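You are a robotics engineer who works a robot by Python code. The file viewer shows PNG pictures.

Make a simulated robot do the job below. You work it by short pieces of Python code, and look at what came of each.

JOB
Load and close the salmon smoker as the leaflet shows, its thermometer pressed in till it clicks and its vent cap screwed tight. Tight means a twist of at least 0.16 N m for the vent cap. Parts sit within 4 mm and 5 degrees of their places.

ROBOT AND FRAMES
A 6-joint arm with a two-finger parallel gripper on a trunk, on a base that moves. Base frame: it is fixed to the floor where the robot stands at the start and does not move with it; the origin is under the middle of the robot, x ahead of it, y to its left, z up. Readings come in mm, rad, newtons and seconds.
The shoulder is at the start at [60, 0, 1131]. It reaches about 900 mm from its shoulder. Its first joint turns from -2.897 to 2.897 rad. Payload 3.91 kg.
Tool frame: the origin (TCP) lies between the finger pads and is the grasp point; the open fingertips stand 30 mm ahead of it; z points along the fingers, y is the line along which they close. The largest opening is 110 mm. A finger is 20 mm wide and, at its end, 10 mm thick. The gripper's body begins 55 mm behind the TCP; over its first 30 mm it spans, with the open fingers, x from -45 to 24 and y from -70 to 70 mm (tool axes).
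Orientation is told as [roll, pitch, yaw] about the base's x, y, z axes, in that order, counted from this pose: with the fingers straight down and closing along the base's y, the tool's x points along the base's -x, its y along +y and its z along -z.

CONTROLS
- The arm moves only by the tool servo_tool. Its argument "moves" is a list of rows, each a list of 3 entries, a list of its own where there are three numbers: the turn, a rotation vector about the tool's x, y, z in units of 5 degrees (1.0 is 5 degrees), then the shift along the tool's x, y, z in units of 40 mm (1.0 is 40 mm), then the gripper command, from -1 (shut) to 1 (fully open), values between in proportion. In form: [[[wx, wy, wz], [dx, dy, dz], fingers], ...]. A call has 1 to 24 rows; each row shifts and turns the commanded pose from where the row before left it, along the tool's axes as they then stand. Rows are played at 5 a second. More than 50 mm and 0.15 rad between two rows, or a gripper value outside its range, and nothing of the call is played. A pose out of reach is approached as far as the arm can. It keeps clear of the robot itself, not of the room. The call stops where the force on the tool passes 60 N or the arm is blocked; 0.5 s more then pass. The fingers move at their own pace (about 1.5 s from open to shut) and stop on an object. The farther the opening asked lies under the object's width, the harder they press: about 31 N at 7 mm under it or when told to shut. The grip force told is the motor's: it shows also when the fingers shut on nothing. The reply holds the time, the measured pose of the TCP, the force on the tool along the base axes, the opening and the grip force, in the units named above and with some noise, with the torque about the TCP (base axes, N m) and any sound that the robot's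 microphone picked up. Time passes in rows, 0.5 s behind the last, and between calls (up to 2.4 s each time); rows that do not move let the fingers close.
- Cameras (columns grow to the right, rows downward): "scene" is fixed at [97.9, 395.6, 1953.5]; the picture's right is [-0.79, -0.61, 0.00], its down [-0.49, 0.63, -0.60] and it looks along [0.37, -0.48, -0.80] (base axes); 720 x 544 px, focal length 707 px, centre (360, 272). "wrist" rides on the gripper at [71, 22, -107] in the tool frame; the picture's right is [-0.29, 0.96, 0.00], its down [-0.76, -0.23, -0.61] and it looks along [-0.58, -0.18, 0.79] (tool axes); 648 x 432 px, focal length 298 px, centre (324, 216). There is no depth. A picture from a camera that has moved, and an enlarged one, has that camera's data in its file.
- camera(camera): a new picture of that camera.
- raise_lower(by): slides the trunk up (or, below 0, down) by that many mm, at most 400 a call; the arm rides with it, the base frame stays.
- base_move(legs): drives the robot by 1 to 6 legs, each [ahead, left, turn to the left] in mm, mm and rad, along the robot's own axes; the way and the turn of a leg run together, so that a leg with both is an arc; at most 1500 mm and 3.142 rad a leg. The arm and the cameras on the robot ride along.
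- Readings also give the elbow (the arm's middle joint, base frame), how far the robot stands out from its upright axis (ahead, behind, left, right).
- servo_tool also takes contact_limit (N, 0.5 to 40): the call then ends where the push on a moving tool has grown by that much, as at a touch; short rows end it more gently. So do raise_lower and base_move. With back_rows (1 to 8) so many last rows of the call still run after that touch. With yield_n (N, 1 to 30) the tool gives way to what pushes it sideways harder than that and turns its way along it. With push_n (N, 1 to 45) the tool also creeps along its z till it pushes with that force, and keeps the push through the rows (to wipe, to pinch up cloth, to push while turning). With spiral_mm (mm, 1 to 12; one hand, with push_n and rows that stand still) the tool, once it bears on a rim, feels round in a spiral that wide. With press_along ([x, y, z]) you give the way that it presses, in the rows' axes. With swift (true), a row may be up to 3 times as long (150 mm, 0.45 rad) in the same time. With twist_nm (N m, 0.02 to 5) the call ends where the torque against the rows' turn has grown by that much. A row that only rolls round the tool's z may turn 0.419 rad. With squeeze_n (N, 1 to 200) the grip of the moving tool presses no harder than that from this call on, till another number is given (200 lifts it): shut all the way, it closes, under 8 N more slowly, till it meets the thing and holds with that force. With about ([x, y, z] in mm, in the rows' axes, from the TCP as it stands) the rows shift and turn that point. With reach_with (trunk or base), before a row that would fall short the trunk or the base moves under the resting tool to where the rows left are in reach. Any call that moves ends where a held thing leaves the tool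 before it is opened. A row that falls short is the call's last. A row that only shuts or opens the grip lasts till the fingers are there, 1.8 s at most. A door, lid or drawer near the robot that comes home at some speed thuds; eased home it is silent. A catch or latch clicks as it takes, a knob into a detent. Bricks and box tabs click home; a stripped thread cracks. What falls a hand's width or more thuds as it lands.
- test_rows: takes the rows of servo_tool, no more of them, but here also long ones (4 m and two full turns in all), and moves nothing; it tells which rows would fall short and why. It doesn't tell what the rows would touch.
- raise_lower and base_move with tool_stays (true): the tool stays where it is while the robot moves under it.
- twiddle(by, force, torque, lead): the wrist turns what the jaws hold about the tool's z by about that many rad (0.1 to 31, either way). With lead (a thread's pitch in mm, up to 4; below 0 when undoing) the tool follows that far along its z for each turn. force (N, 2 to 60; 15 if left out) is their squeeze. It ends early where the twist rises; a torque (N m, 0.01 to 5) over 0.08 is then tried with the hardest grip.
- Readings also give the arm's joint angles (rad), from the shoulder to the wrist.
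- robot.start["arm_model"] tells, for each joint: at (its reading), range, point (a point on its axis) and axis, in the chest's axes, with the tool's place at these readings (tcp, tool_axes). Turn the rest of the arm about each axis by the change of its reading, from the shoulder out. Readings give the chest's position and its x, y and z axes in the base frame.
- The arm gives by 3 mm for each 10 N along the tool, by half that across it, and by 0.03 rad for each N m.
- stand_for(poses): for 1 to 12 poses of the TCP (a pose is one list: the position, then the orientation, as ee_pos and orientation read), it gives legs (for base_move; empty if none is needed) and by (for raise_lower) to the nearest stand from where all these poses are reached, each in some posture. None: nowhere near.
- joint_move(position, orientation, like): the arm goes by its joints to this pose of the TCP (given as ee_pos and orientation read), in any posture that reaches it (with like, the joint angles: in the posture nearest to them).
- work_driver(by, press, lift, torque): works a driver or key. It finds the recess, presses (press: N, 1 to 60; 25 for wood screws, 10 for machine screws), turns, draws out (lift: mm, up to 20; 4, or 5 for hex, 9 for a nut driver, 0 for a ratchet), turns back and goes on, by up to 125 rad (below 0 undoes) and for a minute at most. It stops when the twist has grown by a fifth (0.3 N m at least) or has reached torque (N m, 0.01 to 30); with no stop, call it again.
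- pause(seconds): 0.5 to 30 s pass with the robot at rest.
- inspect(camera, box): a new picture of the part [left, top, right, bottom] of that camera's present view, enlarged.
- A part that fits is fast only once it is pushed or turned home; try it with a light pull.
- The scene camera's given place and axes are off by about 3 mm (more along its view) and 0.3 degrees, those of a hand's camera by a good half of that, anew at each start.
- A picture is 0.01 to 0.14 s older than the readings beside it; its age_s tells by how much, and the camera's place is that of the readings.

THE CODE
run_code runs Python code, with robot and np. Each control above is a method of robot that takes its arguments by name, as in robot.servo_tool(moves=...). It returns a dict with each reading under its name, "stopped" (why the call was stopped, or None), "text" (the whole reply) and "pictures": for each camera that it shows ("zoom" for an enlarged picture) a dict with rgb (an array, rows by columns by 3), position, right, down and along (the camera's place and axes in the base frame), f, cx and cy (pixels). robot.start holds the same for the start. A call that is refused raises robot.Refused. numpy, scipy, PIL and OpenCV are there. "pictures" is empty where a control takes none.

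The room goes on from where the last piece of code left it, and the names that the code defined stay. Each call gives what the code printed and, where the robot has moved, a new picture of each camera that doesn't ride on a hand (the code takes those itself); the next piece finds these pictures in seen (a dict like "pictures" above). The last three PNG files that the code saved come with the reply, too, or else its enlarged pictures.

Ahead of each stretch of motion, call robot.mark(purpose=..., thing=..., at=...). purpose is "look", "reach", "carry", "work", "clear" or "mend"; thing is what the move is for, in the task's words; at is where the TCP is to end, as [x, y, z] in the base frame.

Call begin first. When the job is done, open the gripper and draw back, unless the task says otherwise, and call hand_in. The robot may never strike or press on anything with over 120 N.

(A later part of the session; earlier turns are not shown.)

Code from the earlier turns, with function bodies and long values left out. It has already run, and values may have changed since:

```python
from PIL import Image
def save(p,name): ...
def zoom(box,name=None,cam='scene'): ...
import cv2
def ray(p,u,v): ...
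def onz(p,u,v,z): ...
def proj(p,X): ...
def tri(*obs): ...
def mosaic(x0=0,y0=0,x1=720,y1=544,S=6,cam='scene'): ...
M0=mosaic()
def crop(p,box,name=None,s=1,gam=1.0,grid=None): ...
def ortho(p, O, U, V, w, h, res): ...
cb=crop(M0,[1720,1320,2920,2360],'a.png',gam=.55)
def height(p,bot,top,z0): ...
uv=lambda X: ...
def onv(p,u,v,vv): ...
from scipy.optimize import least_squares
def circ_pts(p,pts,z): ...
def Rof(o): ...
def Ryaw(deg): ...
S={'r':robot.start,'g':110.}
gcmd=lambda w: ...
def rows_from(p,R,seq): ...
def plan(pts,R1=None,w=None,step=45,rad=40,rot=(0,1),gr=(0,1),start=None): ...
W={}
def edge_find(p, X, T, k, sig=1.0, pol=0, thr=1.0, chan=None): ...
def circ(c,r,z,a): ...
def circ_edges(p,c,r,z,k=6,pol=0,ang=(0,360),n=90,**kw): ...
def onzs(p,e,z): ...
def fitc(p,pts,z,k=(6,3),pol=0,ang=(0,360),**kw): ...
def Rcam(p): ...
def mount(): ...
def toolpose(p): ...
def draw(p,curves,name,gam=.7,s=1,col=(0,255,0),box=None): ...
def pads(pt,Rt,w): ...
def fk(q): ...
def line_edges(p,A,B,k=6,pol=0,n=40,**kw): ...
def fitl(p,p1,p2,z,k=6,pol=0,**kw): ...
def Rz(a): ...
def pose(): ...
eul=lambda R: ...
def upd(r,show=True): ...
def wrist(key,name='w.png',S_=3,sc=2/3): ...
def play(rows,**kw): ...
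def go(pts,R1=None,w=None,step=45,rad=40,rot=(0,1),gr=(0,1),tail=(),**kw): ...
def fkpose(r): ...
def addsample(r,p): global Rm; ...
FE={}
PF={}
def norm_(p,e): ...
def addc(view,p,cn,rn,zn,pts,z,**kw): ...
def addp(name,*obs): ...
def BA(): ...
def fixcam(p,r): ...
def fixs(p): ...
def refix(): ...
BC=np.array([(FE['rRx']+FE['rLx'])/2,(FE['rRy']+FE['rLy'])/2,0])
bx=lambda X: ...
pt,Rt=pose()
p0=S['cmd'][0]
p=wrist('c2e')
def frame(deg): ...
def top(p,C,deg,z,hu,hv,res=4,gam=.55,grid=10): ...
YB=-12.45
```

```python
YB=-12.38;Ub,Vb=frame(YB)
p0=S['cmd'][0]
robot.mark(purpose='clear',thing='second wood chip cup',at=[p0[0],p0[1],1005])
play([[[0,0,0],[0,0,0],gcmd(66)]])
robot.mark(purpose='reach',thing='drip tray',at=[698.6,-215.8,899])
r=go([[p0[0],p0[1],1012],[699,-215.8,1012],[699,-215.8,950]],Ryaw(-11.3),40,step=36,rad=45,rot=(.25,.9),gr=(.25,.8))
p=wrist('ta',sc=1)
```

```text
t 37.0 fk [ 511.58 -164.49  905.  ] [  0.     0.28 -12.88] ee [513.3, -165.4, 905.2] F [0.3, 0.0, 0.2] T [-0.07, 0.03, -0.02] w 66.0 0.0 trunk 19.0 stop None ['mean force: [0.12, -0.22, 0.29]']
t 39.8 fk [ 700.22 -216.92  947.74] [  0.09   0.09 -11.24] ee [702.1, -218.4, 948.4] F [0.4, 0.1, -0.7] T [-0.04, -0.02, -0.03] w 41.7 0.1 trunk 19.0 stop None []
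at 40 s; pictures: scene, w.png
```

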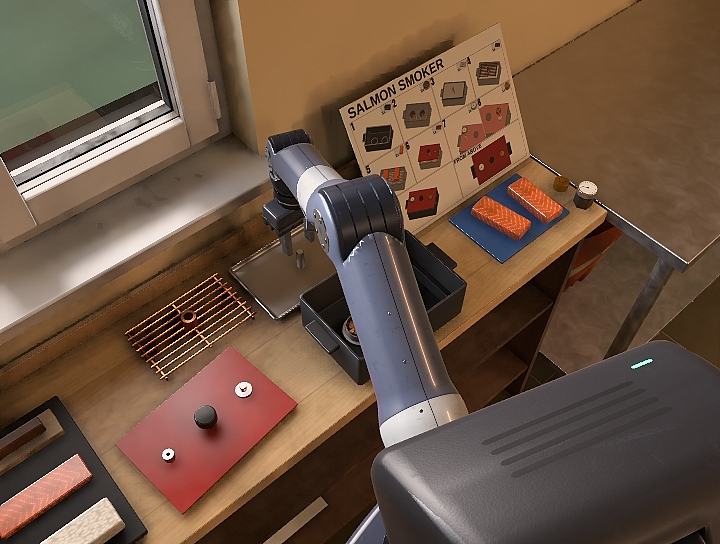

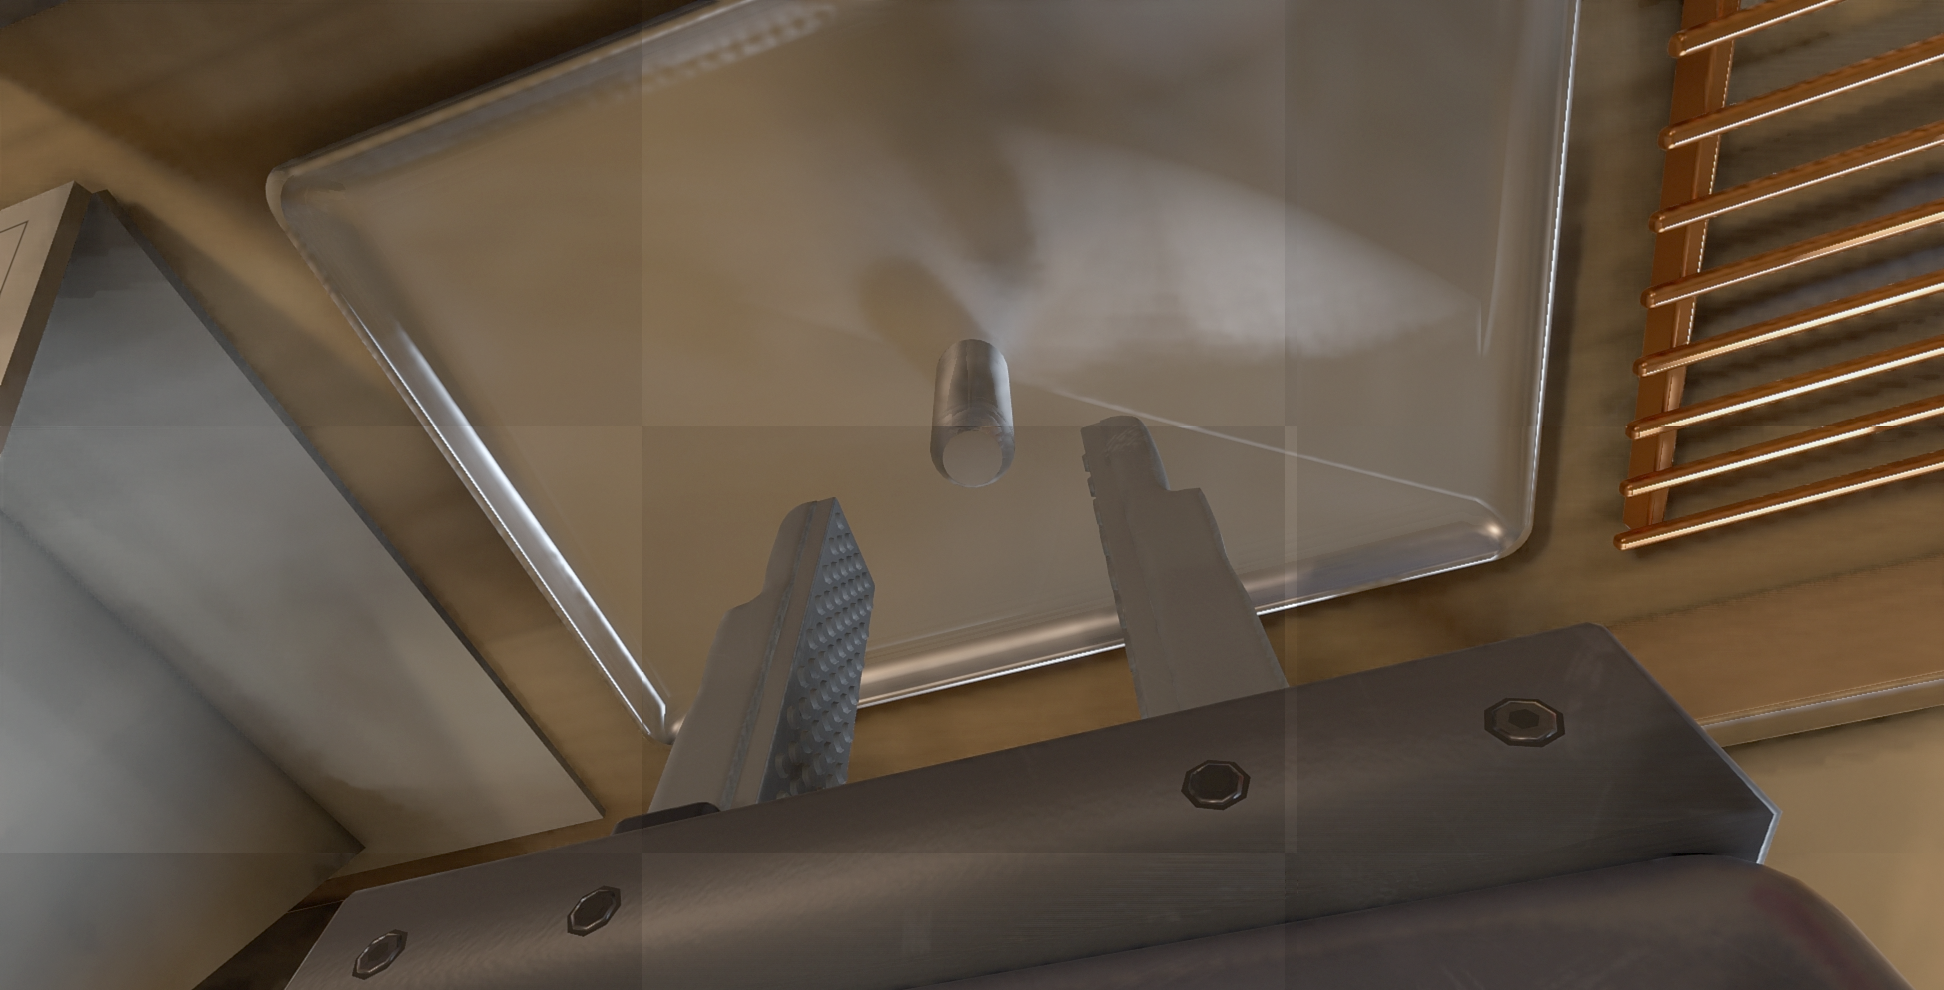

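```python
print(onz(p,972,457,903.5),tri((p,972,457),(W['c1a'],1790,735)))
print(circ_pts(p,[(937,365),(950,346),(972,339),(995,346),(1008,367)],860.5))
def rect_edges(p,C,deg,z,segs,k=5,pol=0,**kw):
    # segs: list of (axis,value,from,to); prints measured offset and angle of each edge
    U_,V_=frame(deg);C=np.array([C[0],C[1],z]);out=[]
    for ax,val,a0,a1 in segs:
        N,T=(U_,V_) if ax=='u' else (V_,U_)
        e=line_edges(p,C+N*val+T*a0,C+N*val+T*a1,k,pol,**kw)
        if len(e)<5: print(ax,val,'none');out.append(None);continue
        X=onzs(p,e,z)-C;t,n=X@T,X@N
        s=least_squares(lambda x:x[0]+x[1]*(t-t.mean())-n,[np.median(n),0],loss='cauchy',f_scale=.1)
        ang=np.degrees(s.x[1])*(1 if ax=='v' else -1);out.append((s.x[0],ang))
        print(ax,val,'-> %.2f at t=%.0f, yaw %+.2f, inl %d/%d'%(s.x[0],t.mean(),ang,(abs(s.fun)<.3).sum(),len(e)))
    return out
Image.fromarray(top(p,PF['post'],-11.3,868,140,95,res=4.5)).save('a.png')
```

```text
[ 697.31 -214.98  903.5 ] (array([ 697.8 , -215.6 ,  904.01]), [0.92, 0.92])
(array([ 697.82, -215.06,    8.17]), np.float64(0.06748239530633349))
at 40 s; pictures: a.png
```

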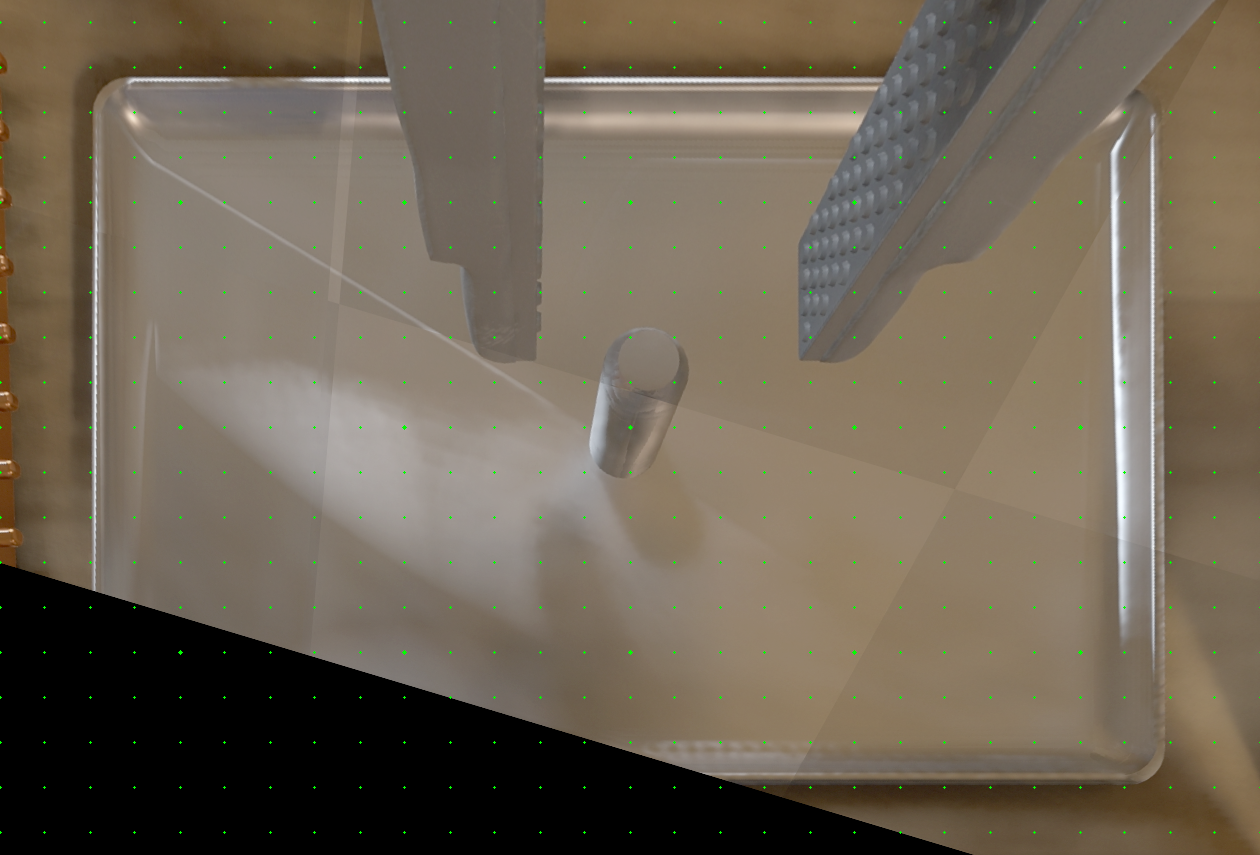

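```python
r=go([[697.8,-215.4,900.5]],step=16)
print(pose()[0][:2]-[697.6,-215.1])
if np.linalg.norm(pose()[0][:2]-[697.6,-215.1])<2:
    r=play([[[0,0,0],[0,0,0],gcmd(6)]])
p=wrist('tb')
```

```text
t 41.1 fk [ 698.85 -215.64  899.99] [  0.07   0.03 -11.25] ee [699.7, -216.8, 900.1] F [-0.6, -0.4, 0.0] T [0.0, 0.01, -0.02] w 41.7 0.0 trunk 19.0 stop None []
[ 1.25 -0.54]
t 41.9 fk [ 698.72 -215.8   899.99] [  0.07   0.03 -11.26] ee [699.2, -217.0, 900.1] F [-1.6, -0.8, -0.2] T [-0.03, -0.02, -0.01] w 15.8 31.3 trunk 19.0 stop None ['mean force: [-0.07, 0.04, 0.08]']
at 42 s; pictures: scene, w.png
```

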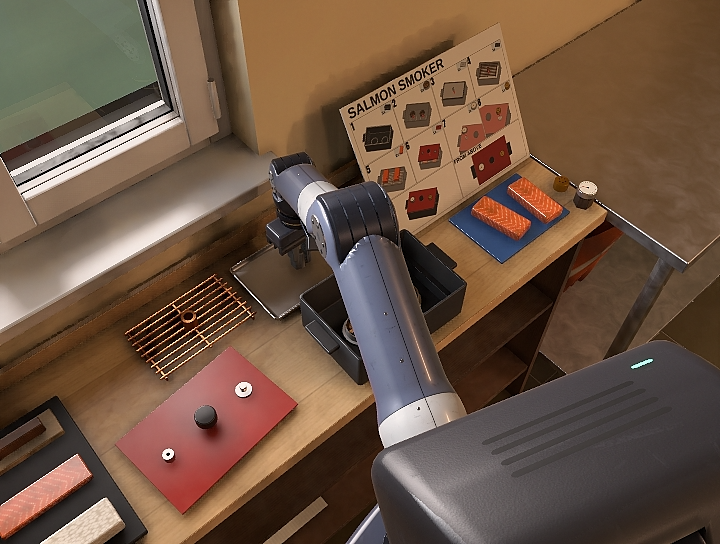

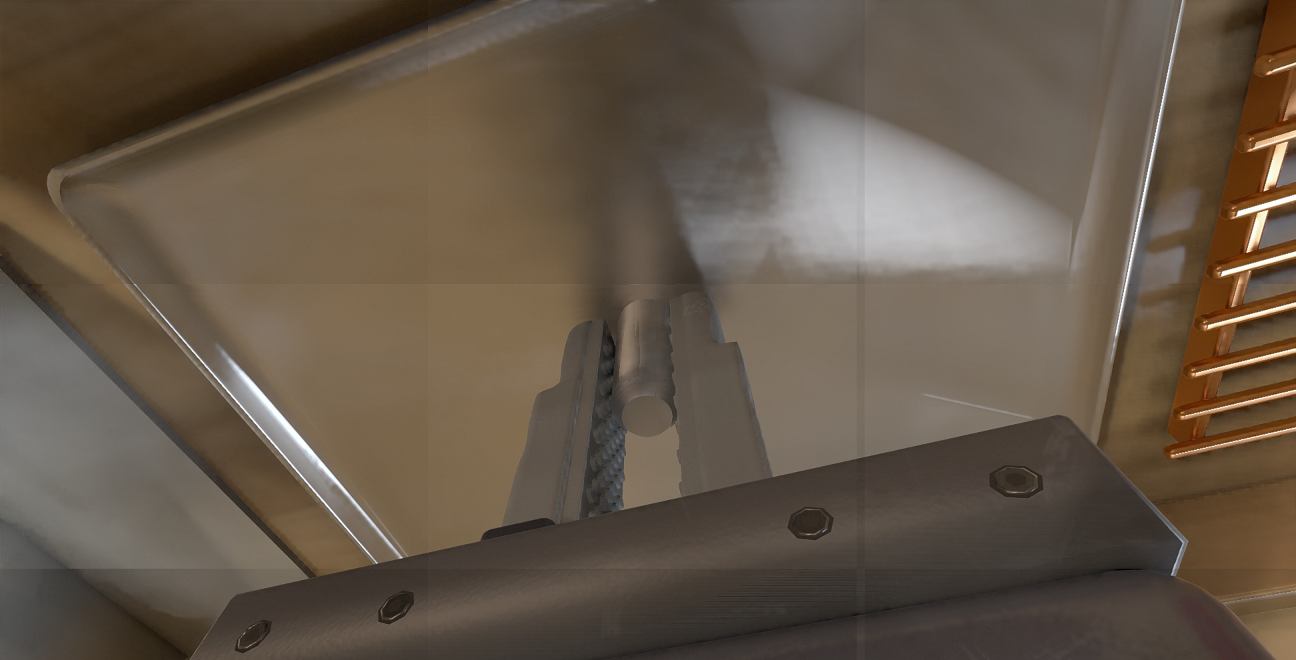

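```python
lf=uv(onz(W['ta'],90,192,858));print(lf,uv(PF['post']),uv(BC))
assert lf[0]>215
p0=S['cmd'][0];T_=BC+[1.2,-.3,0]
robot.mark(purpose='carry',thing='drip tray',at=[T_[0],T_[1],933])
mid=T_+Vb*75-Ub*22
r=go([[p0[0],p0[1],1012],[mid[0],mid[1],1012],T_+[0,0,1010],T_+[0,0,996]],Ryaw(YB),step=24,rad=25,rot=(.3,.9))
p=wrist('tc',sc=1)
```

```text
[228.86 642.   858.  ] [ 70.23 727.77 903.47] [110.83 535.12   0.  ]
t 45.3 fk [ 503.29 -217.28  995.19] [  0.17  -0.07 -12.46] ee [504.5, -218.2, 996.1] F [0.5, 0.1, -3.2] T [-0.01, -0.03, 0.0] w 15.7 30.8 trunk 19.0 stop None []
at 45 s; pictures: scene, w.png
```

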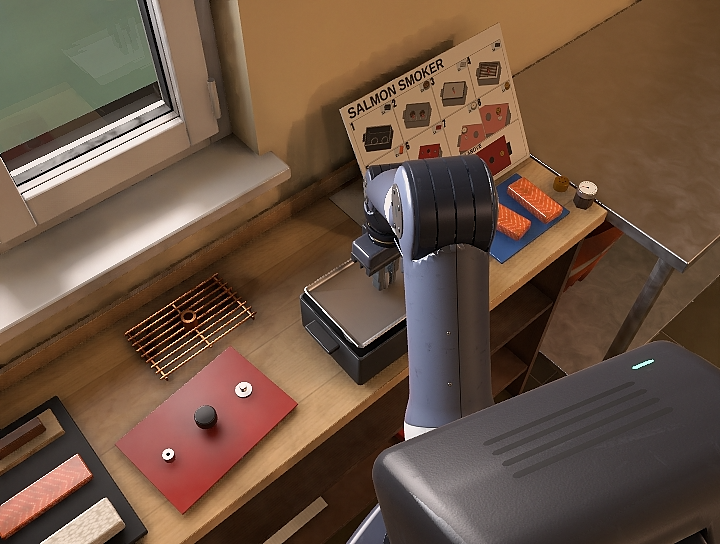

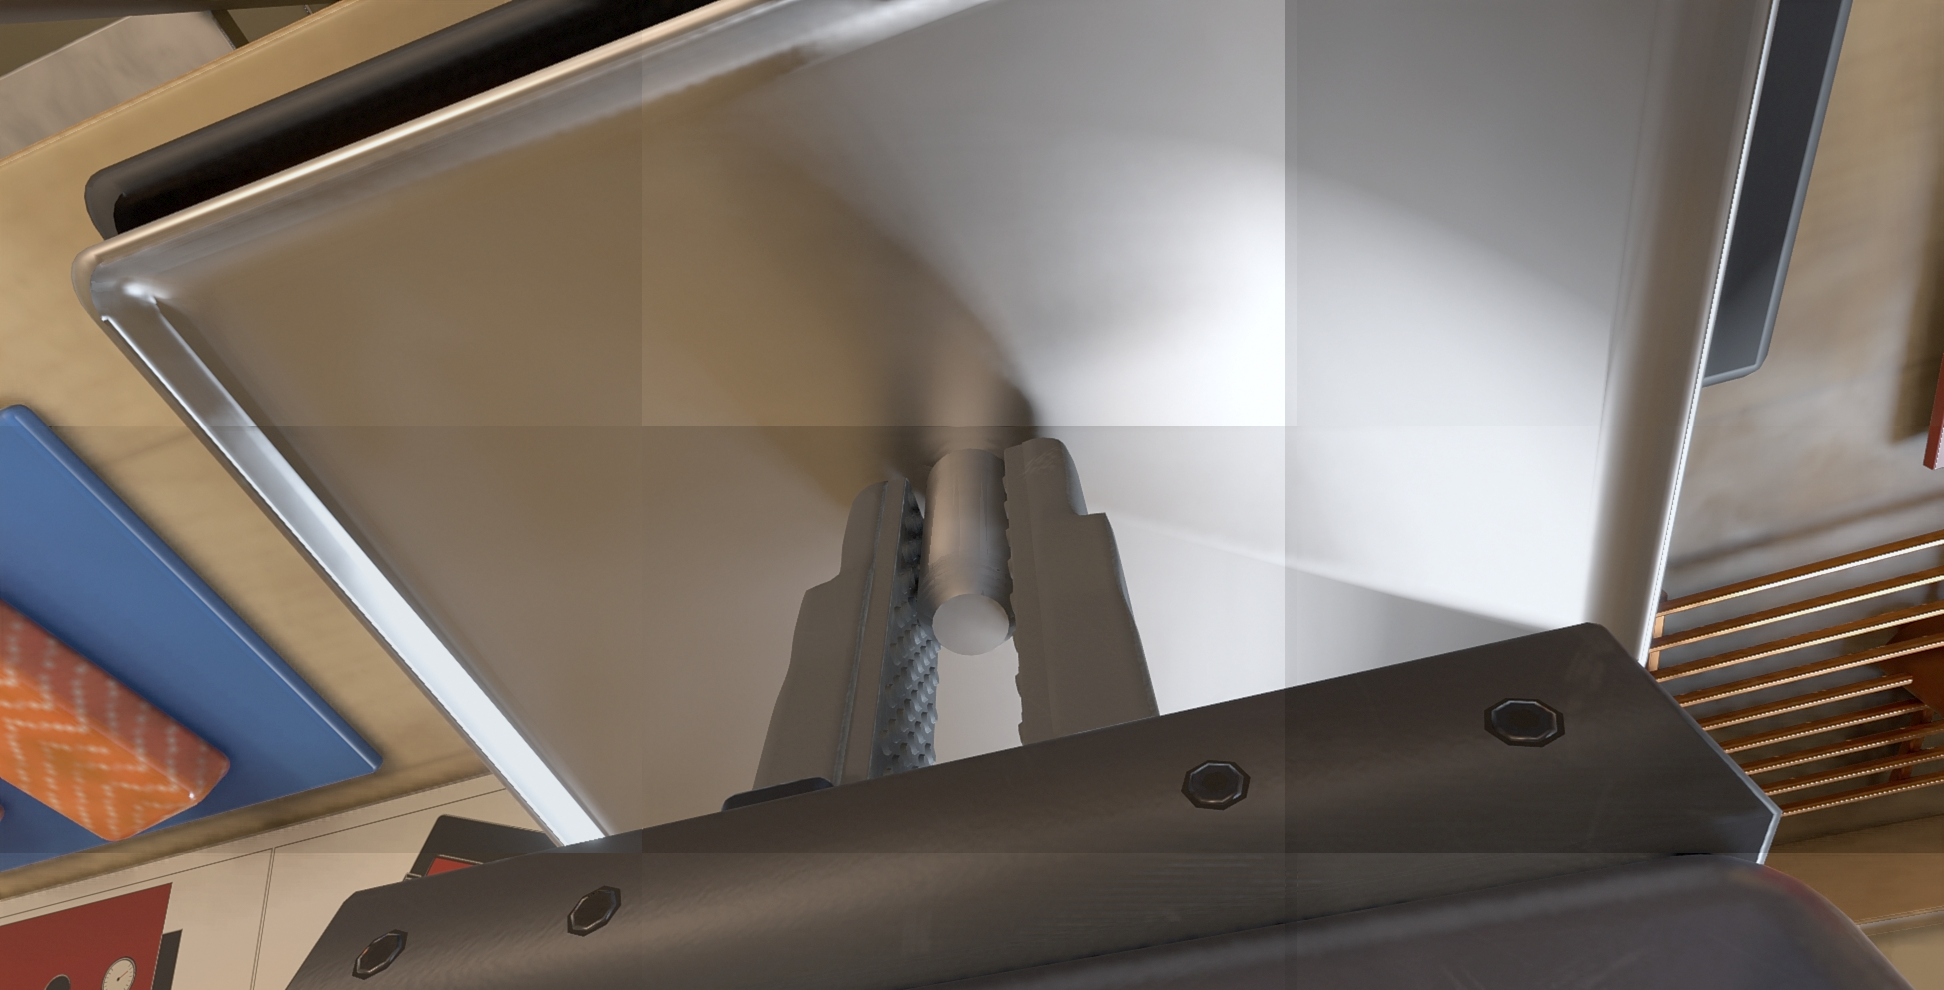

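```python
pt,Rt=pose();zt=pt[2]-31
print('post',bx(onz(p,971,625,pt[2]+3.6)))
print('tray');rect_edges(p,BC,YB,zt,[('v',-78,10,105),('u',118,-60,50),('u',-118,-25,40)],k=8)
print('box');rect_edges(p,BC,YB,947,[('v',-84,25,110)],k=10)
i1=top(p,BC,YB,zt,140,95,res=4);i2=top(p,BC,YB,948,140,95,res=4)[480:]
Image.fromarray(np.vstack([i1,i2])).save('a.png')
zs=fixs(zoom([290,255,440,375]));crop(zs,[0,0,720,544],'b.png',gam=.6,s=1.3);
```

```text
post [  0.35   2.02 998.79]
tray
v -78 -> -77.98 at t=60, yaw +0.03, inl 7/20
u 118 -> 116.72 at t=-5, yaw -0.17, inl 40/40
u -118 -> -118.14 at t=8, yaw +0.61, inl 31/40
box
v -84 -> -83.39 at t=74, yaw -0.12, inl 16/30
at 45 s; pictures: a.png, b.png
```

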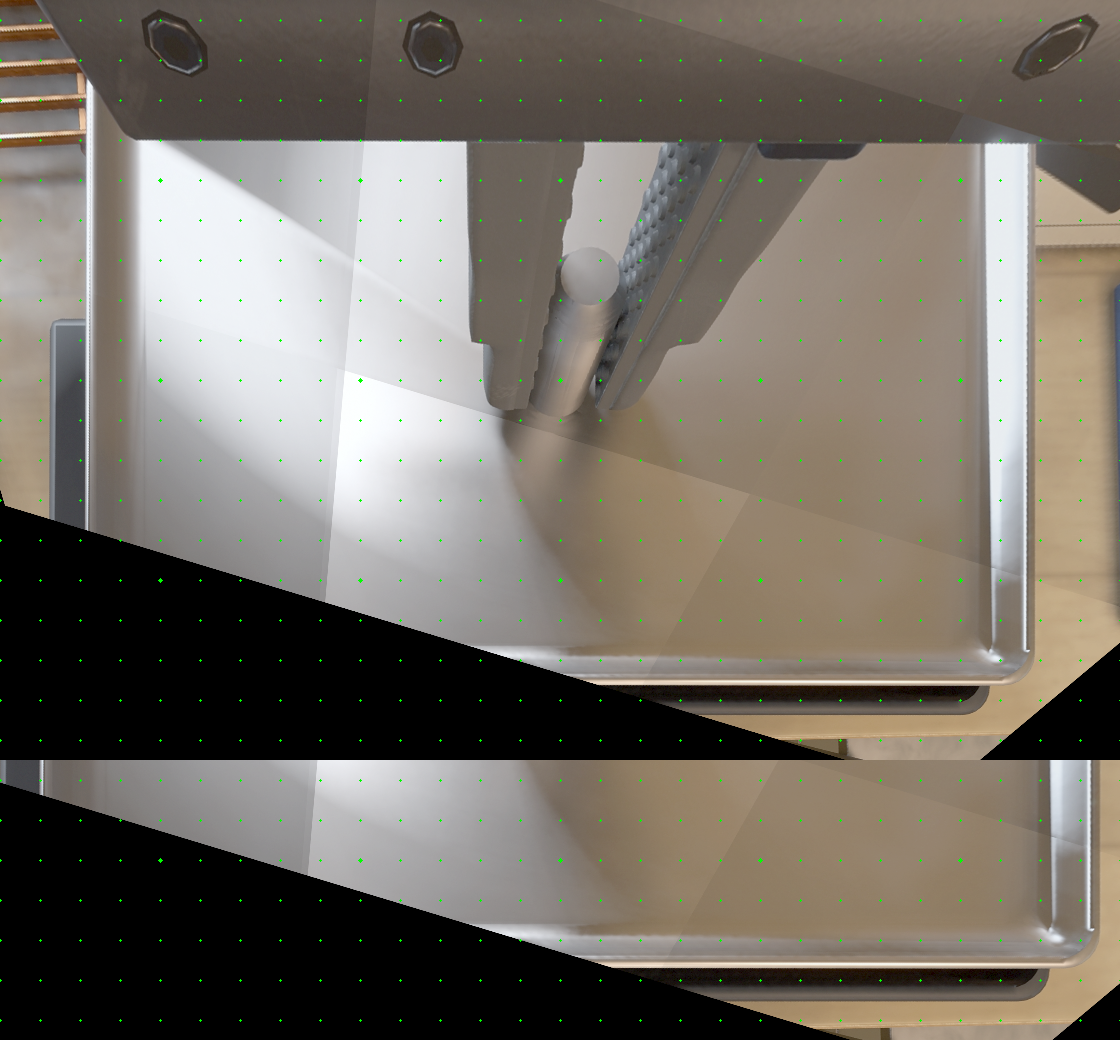

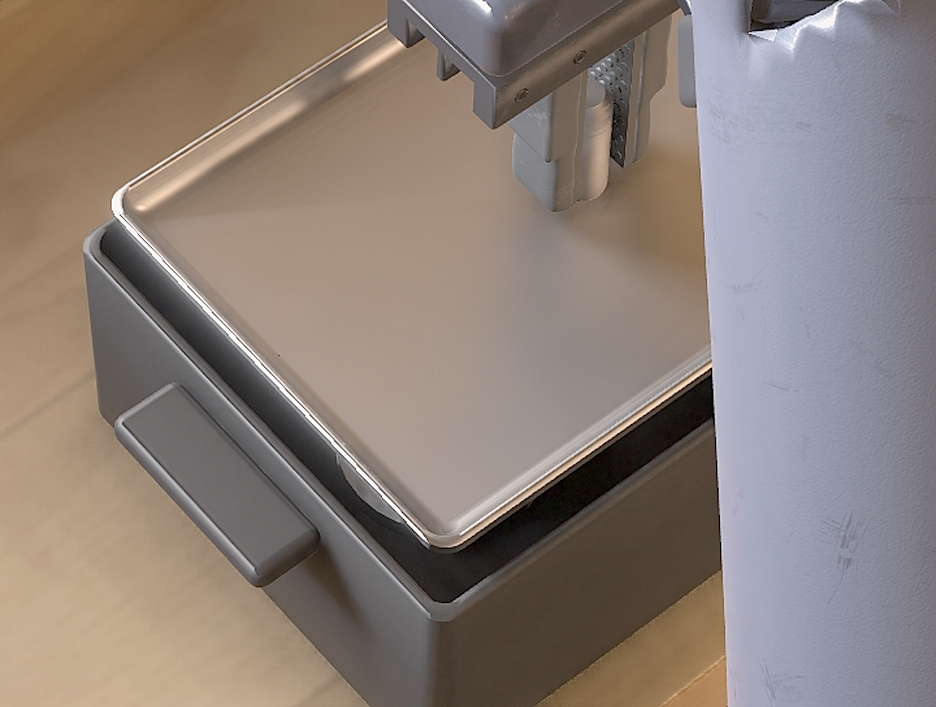

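```python
p0=S['cmd'][0];d=-2.4*Vb-.4*Ub
r=go([p0+d+[0,0,-4],p0+d+[0,0,-70]],step=4.8,rad=2,contact_limit=5)
p=wrist('td')
```

```text
t 49.1 fk [ 502.78 -217.05  934.6 ] [  0.01  -0.05 -12.48] ee [502.2, -218.0, 935.1] F [-0.1, 0.4, 0.0] T [0.02, 0.2, 0.0] w 15.7 31.2 trunk 19.0 stop stopped in row 16: the force on the tool changed by as much as was asked; the commanded pose now lies on the row's line, as far along as the tool got ["stopped in row 16: the force on the tool changed by as much as was asked; the commanded pose now lies on the row's line, as far along as the tool got"]
at 49 s; pictures: scene, w.png
```

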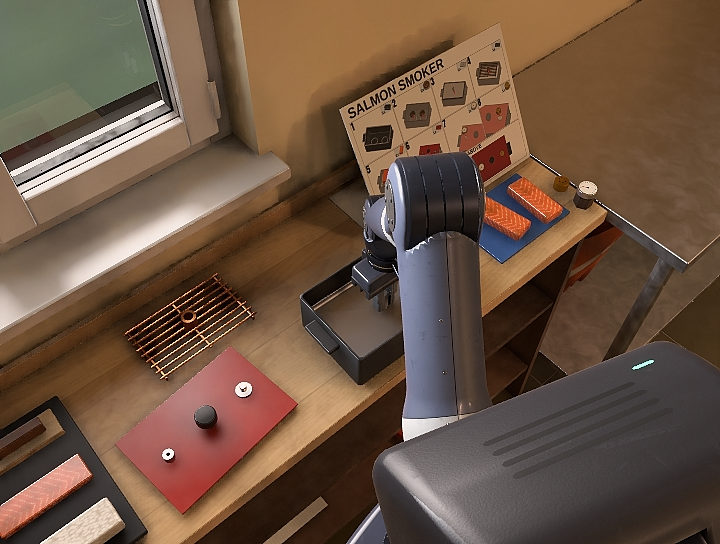

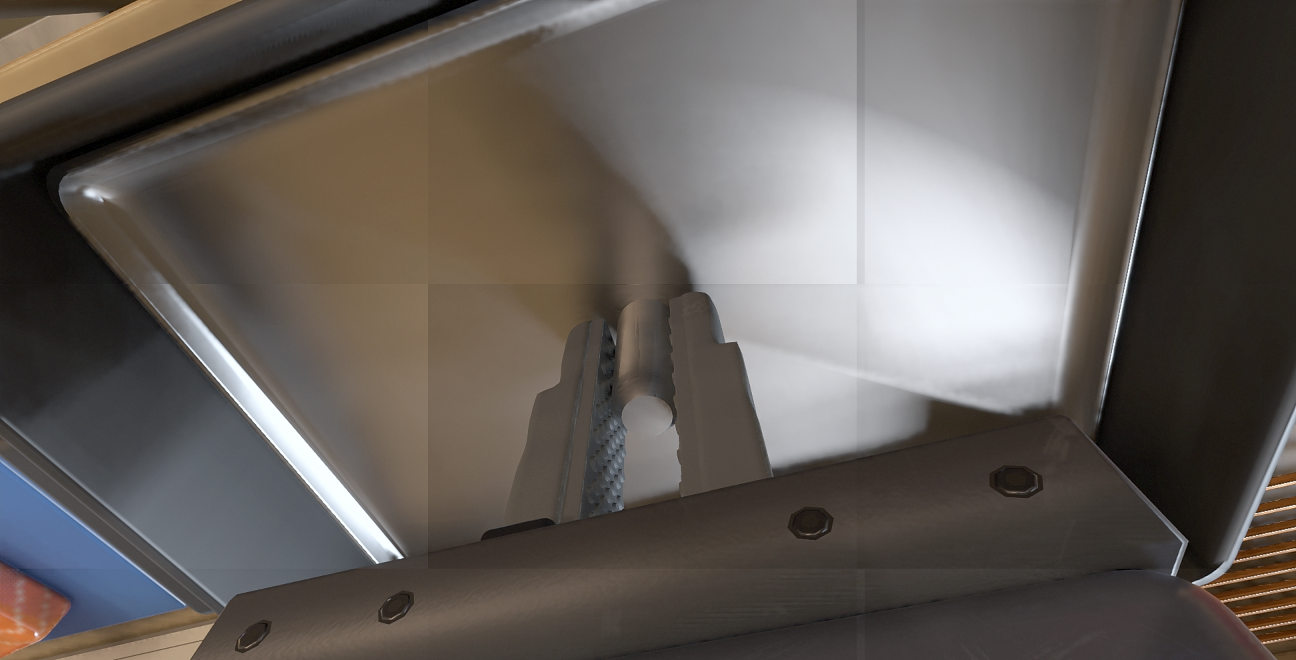

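```python
pt,Rt=pose();zt=pt[2]-31
print('post',bx(onz(p,971,625,pt[2]+3.6)),'tcp',bx(pt))
c=fitc(p,[(931,465),(945,453),(972,449),(995,454)],pt[2]-39.5,k=(3,2),ang=(100,220));print(c[::2],bx(np.r_[c[0][:2],0]))
i1=top(p,BC,YB,zt,140,95,res=4,gam=.4);i2=top(p,BC,YB,947,140,95,res=4,gam=.4)[230:]
Image.fromarray(np.vstack([i1,i2])).save('a.png')
```

```text
post [  0.22   1.46 938.2 ] tcp [  0.21   1.13 934.6 ]
(array([ 503.37, -217.36,    7.98]), (81, 0.06)) [0.38 1.78 0.  ]
at 49 s; pictures: a.png
```

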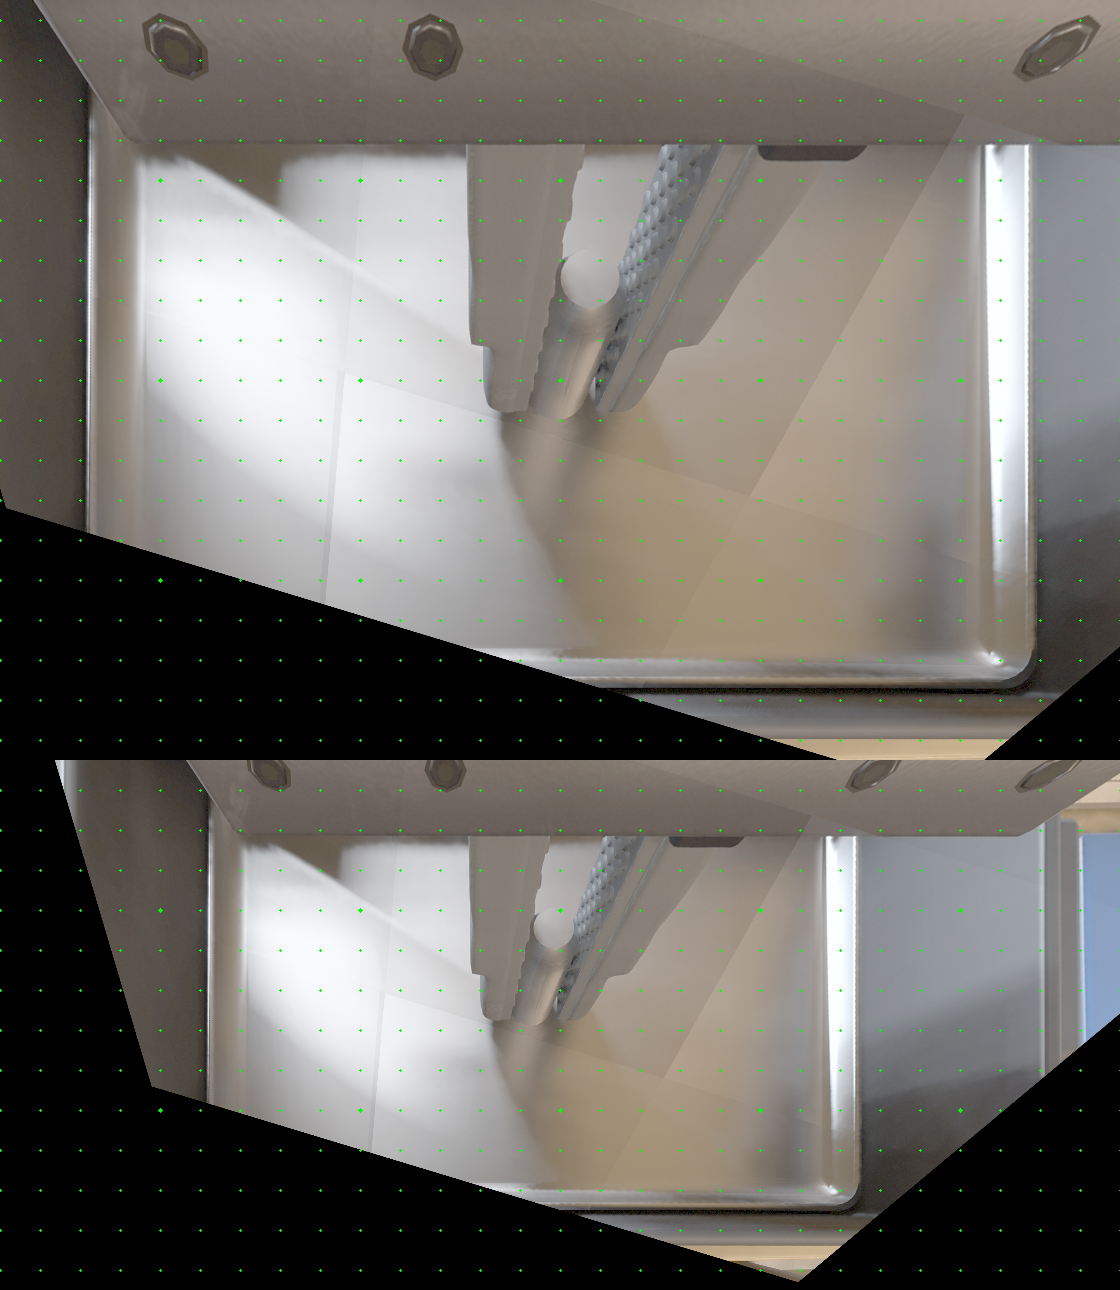

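```python
play([[[0,0,0],[1.0/40,0,0.3/40],gcmd(6)],[[0,0,0],[0,0,0],gcmd(6)]])
robot.mark(purpose='clear',thing='drip tray',at=[502,-217,1005])
play([[[0,0,0],[0,0,0],gcmd(34)]])
p0=S['cmd'][0]
robot.mark(purpose='reach',thing='rack',at=[762.8,15.9,907])
r=go([[p0[0],p0[1],1012],[755,10,995],[763.5,16,945]],Ryaw(-9.2),50,step=40,rad=40,rot=(.25,.9),gr=(0,.5))
p=wrist('ra',sc=1)
```

```text
t 49.6 fk [ 502.34 -217.71  934.84] [ -0.01  -0.17 -12.47] ee [501.5, -217.7, 934.0] F [0.5, -0.3, -0.5] T [-0.07, 0.14, 0.01] w 15.7 30.9 trunk 19.0 stop None []
t 50.4 fk [ 501.72 -217.31  934.06] [ -0.02  -0.1  -12.48] ee [501.4, -217.3, 933.5] F [0.3, 0.1, 0.4] T [-0.01, -0.01, -0.05] w 33.4 0.0 trunk 19.0 stop None ['mean force: [-0.2, -0.25, -0.42]']
t 53.6 fk [762.65  18.1  944.22] [ 0.41  0.13 -9.3 ] ee [761.5, 17.3, 943.3] F [-0.2, -0.8, 0.1] T [0.01, 0.02, 0.02] w 48.5 0.1 trunk 19.0 stop None []
at 54 s; pictures: scene, w.png
```

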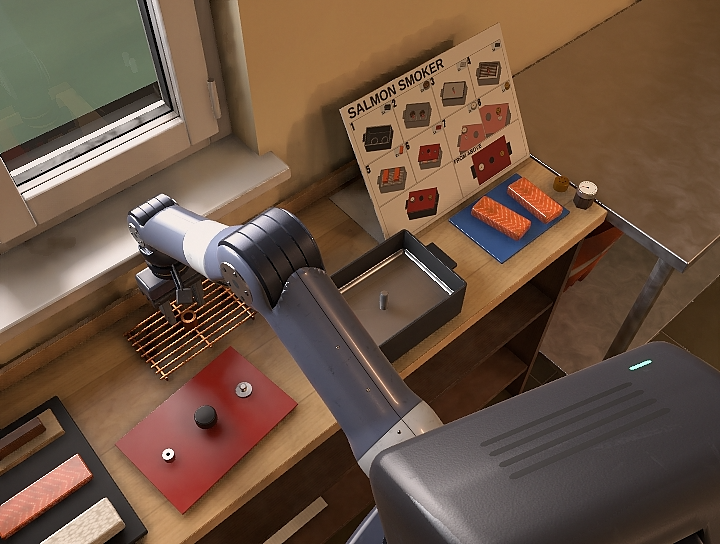

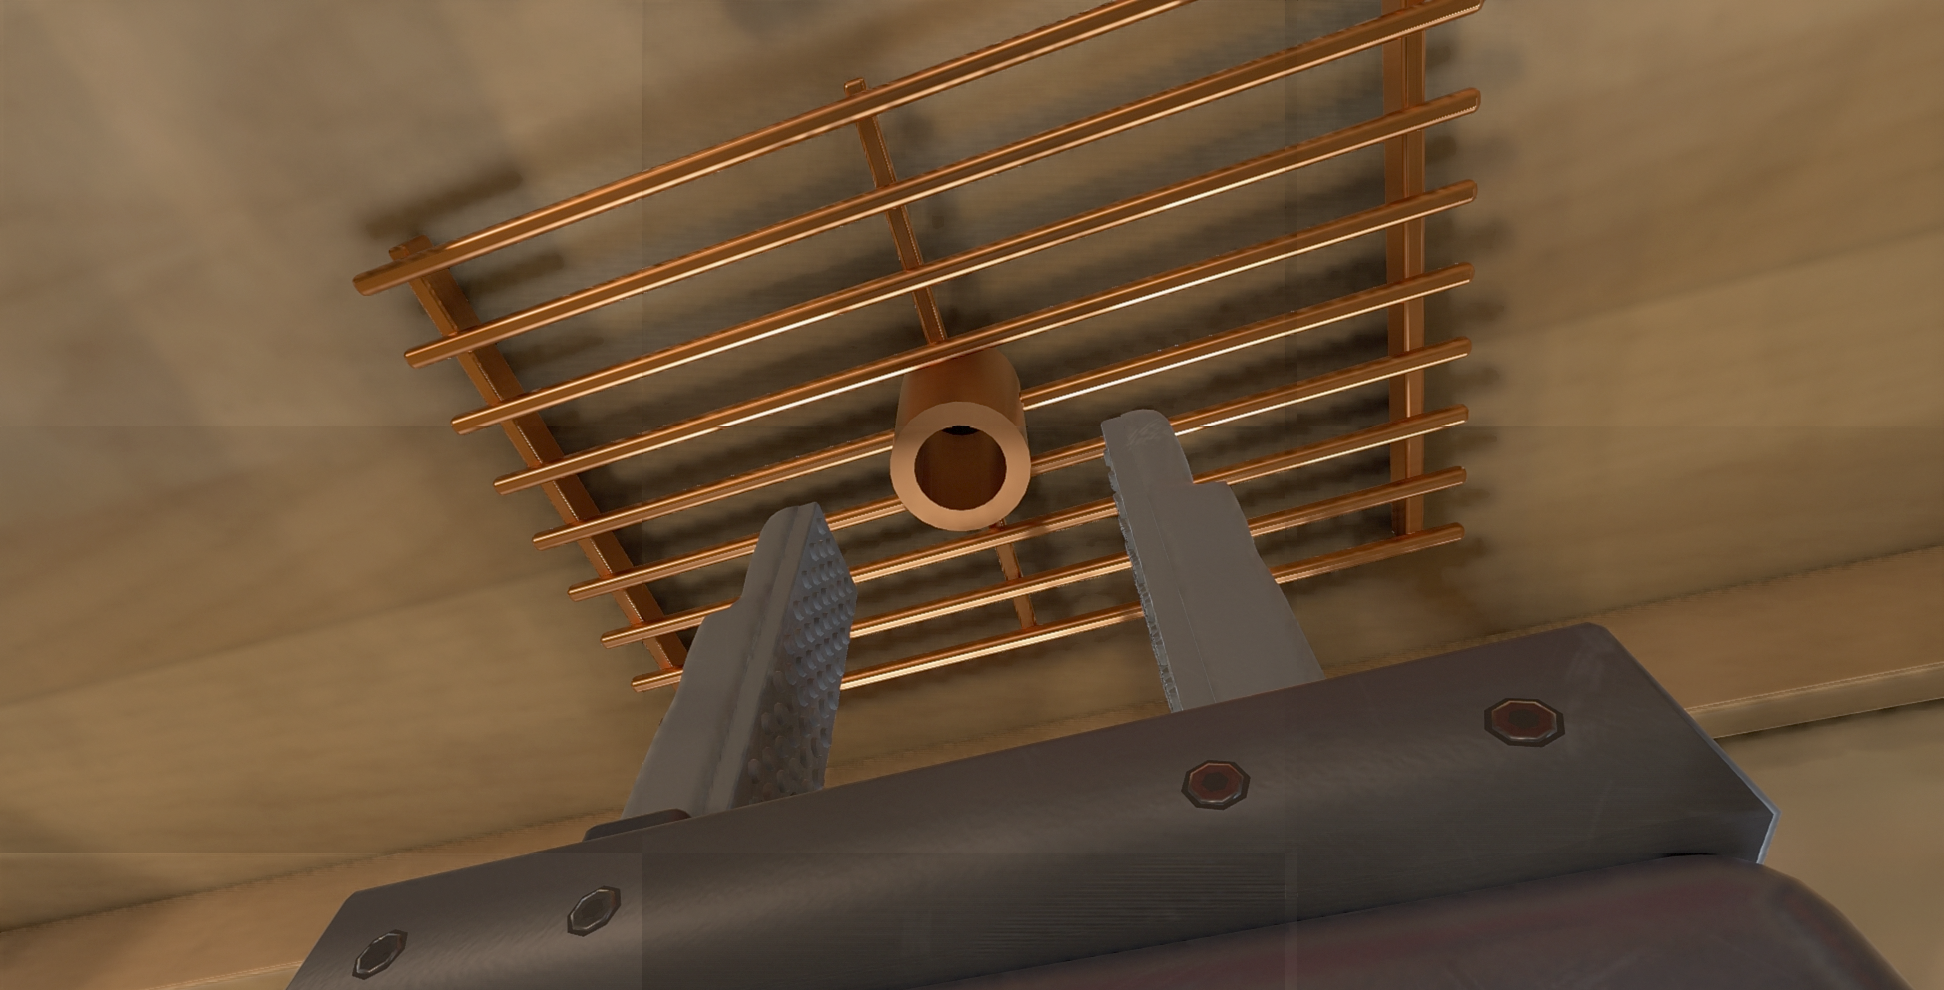

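```python
addc('ra',p,'hub','rh','zh',[(915,467),(960,425),(1006,467),(960,509)],894.2,k=(3,2),pol=1)
X,e=tri((p,356,287),(W['c2a'],60,570));print('bar',X,e)
X,e=tri((p,1463,530),(W['c2a'],835,671));print('bar',X,e)
zp=fixs(zoom([325,255,445,345]));q=crop(zp,[200,150,520,400],'a.png',gam=.6,s=3);zpq=q
print(eul(S['cmd'][1]),S['r']['orientation'],S['r']['joint angles'])
```

```text
ra hub rh [763.44  15.93   8.86] (90, 0.03)
bar [686.8  -76.37 872.23] [0.21, 0.21]
bar [838.41 108.62 871.78] [0.15, 0.15]
[ 0.   0.  -9.2] [0.009, 0.0, -0.163] [0.143, 1.1, 0.0, 0.92, 0.009, 1.122, 0.017]
at 54 s; pictures: a.png
```

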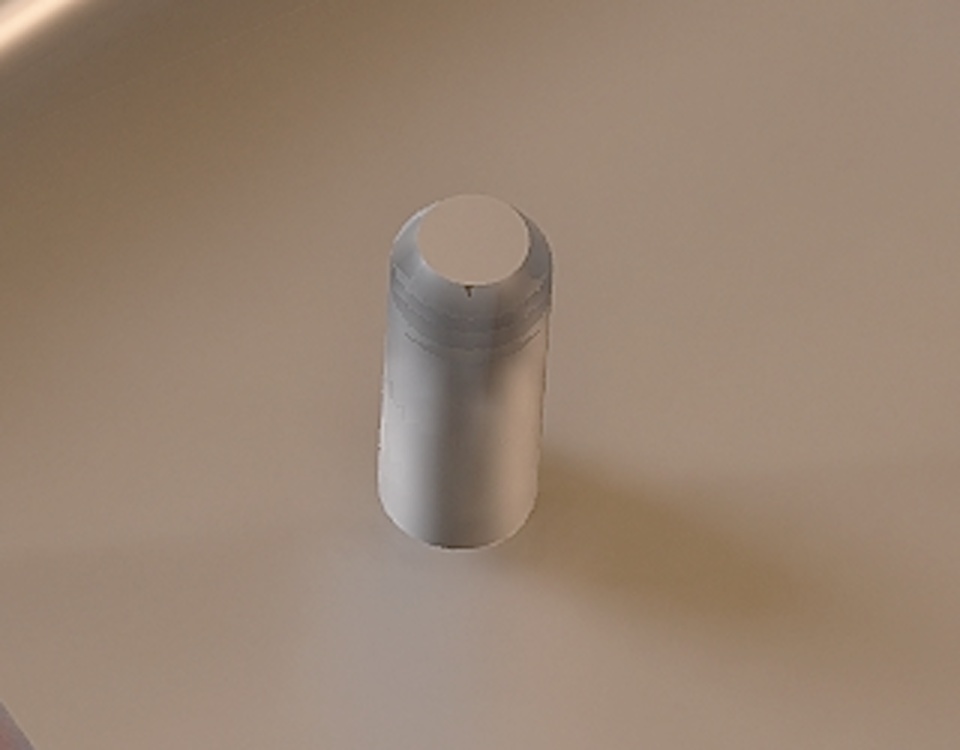

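```python
print('post',bx(onz(zpq,472,239.5,937.5)),circ_pts(zpq,[(378,490),(400,530),(455,548),(515,529),(538,490)],894.5))
r=go([[764.0,14.8,908.2]],step=14)
d=pose()[0][:2]-[763.4,15.9];print(d)
if np.linalg.norm(d)<2:
    r=play([[[0,0,0],[0,0,0],gcmd(18)]]);zr_=pose()[0][2]
    p=wrist('rb',None)
    if 24<r['grip_width']<29:
        p0=S['cmd'][0];T_=BC+[1.0,-.6,0]
        robot.mark(purpose='carry',thing='rack',at=[T_[0],T_[1],944])
        r=go([[p0[0]-8,p0[1],1018],T_+[0,0,1018],T_+[0,0,1003]],Ryaw(YB),step=32,rad=30,rot=(.3,.9))
        p=wrist('rc',sc=1)
```

```text
post [  1.06  -0.27 937.5 ] (array([ 501.59, -218.36,    8.14]), np.float64(0.17283901624509035))
t 54.7 fk [762.01  15.6  908.16] [ 0.4   0.13 -9.27] ee [763.0, 13.3, 907.4] F [0.2, 0.2, -0.3] T [0.01, -0.03, 0.04] w 48.5 0.0 trunk 19.0 stop None []
[-1.39 -0.3 ]
t 55.5 fk [761.96  16.54 907.51] [ 0.3   0.25 -9.22] ee [763.8, 15.2, 907.6] F [0.0, -1.0, 1.1] T [-0.01, 0.0, 0.0] w 26.4 27.4 trunk 19.0 stop None ['mean force: [0.37, 0.19, 0.14]']
t 59.1 fk [ 501.16 -218.51 1002.73] [  0.05   0.   -12.13] ee [503.2, -218.3, 1002.2] F [-0.2, 0.3, -2.3] T [0.02, 0.03, 0.04] w 26.4 26.8 trunk 19.0 stop None []
at 59 s; pictures: scene, w.png
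```

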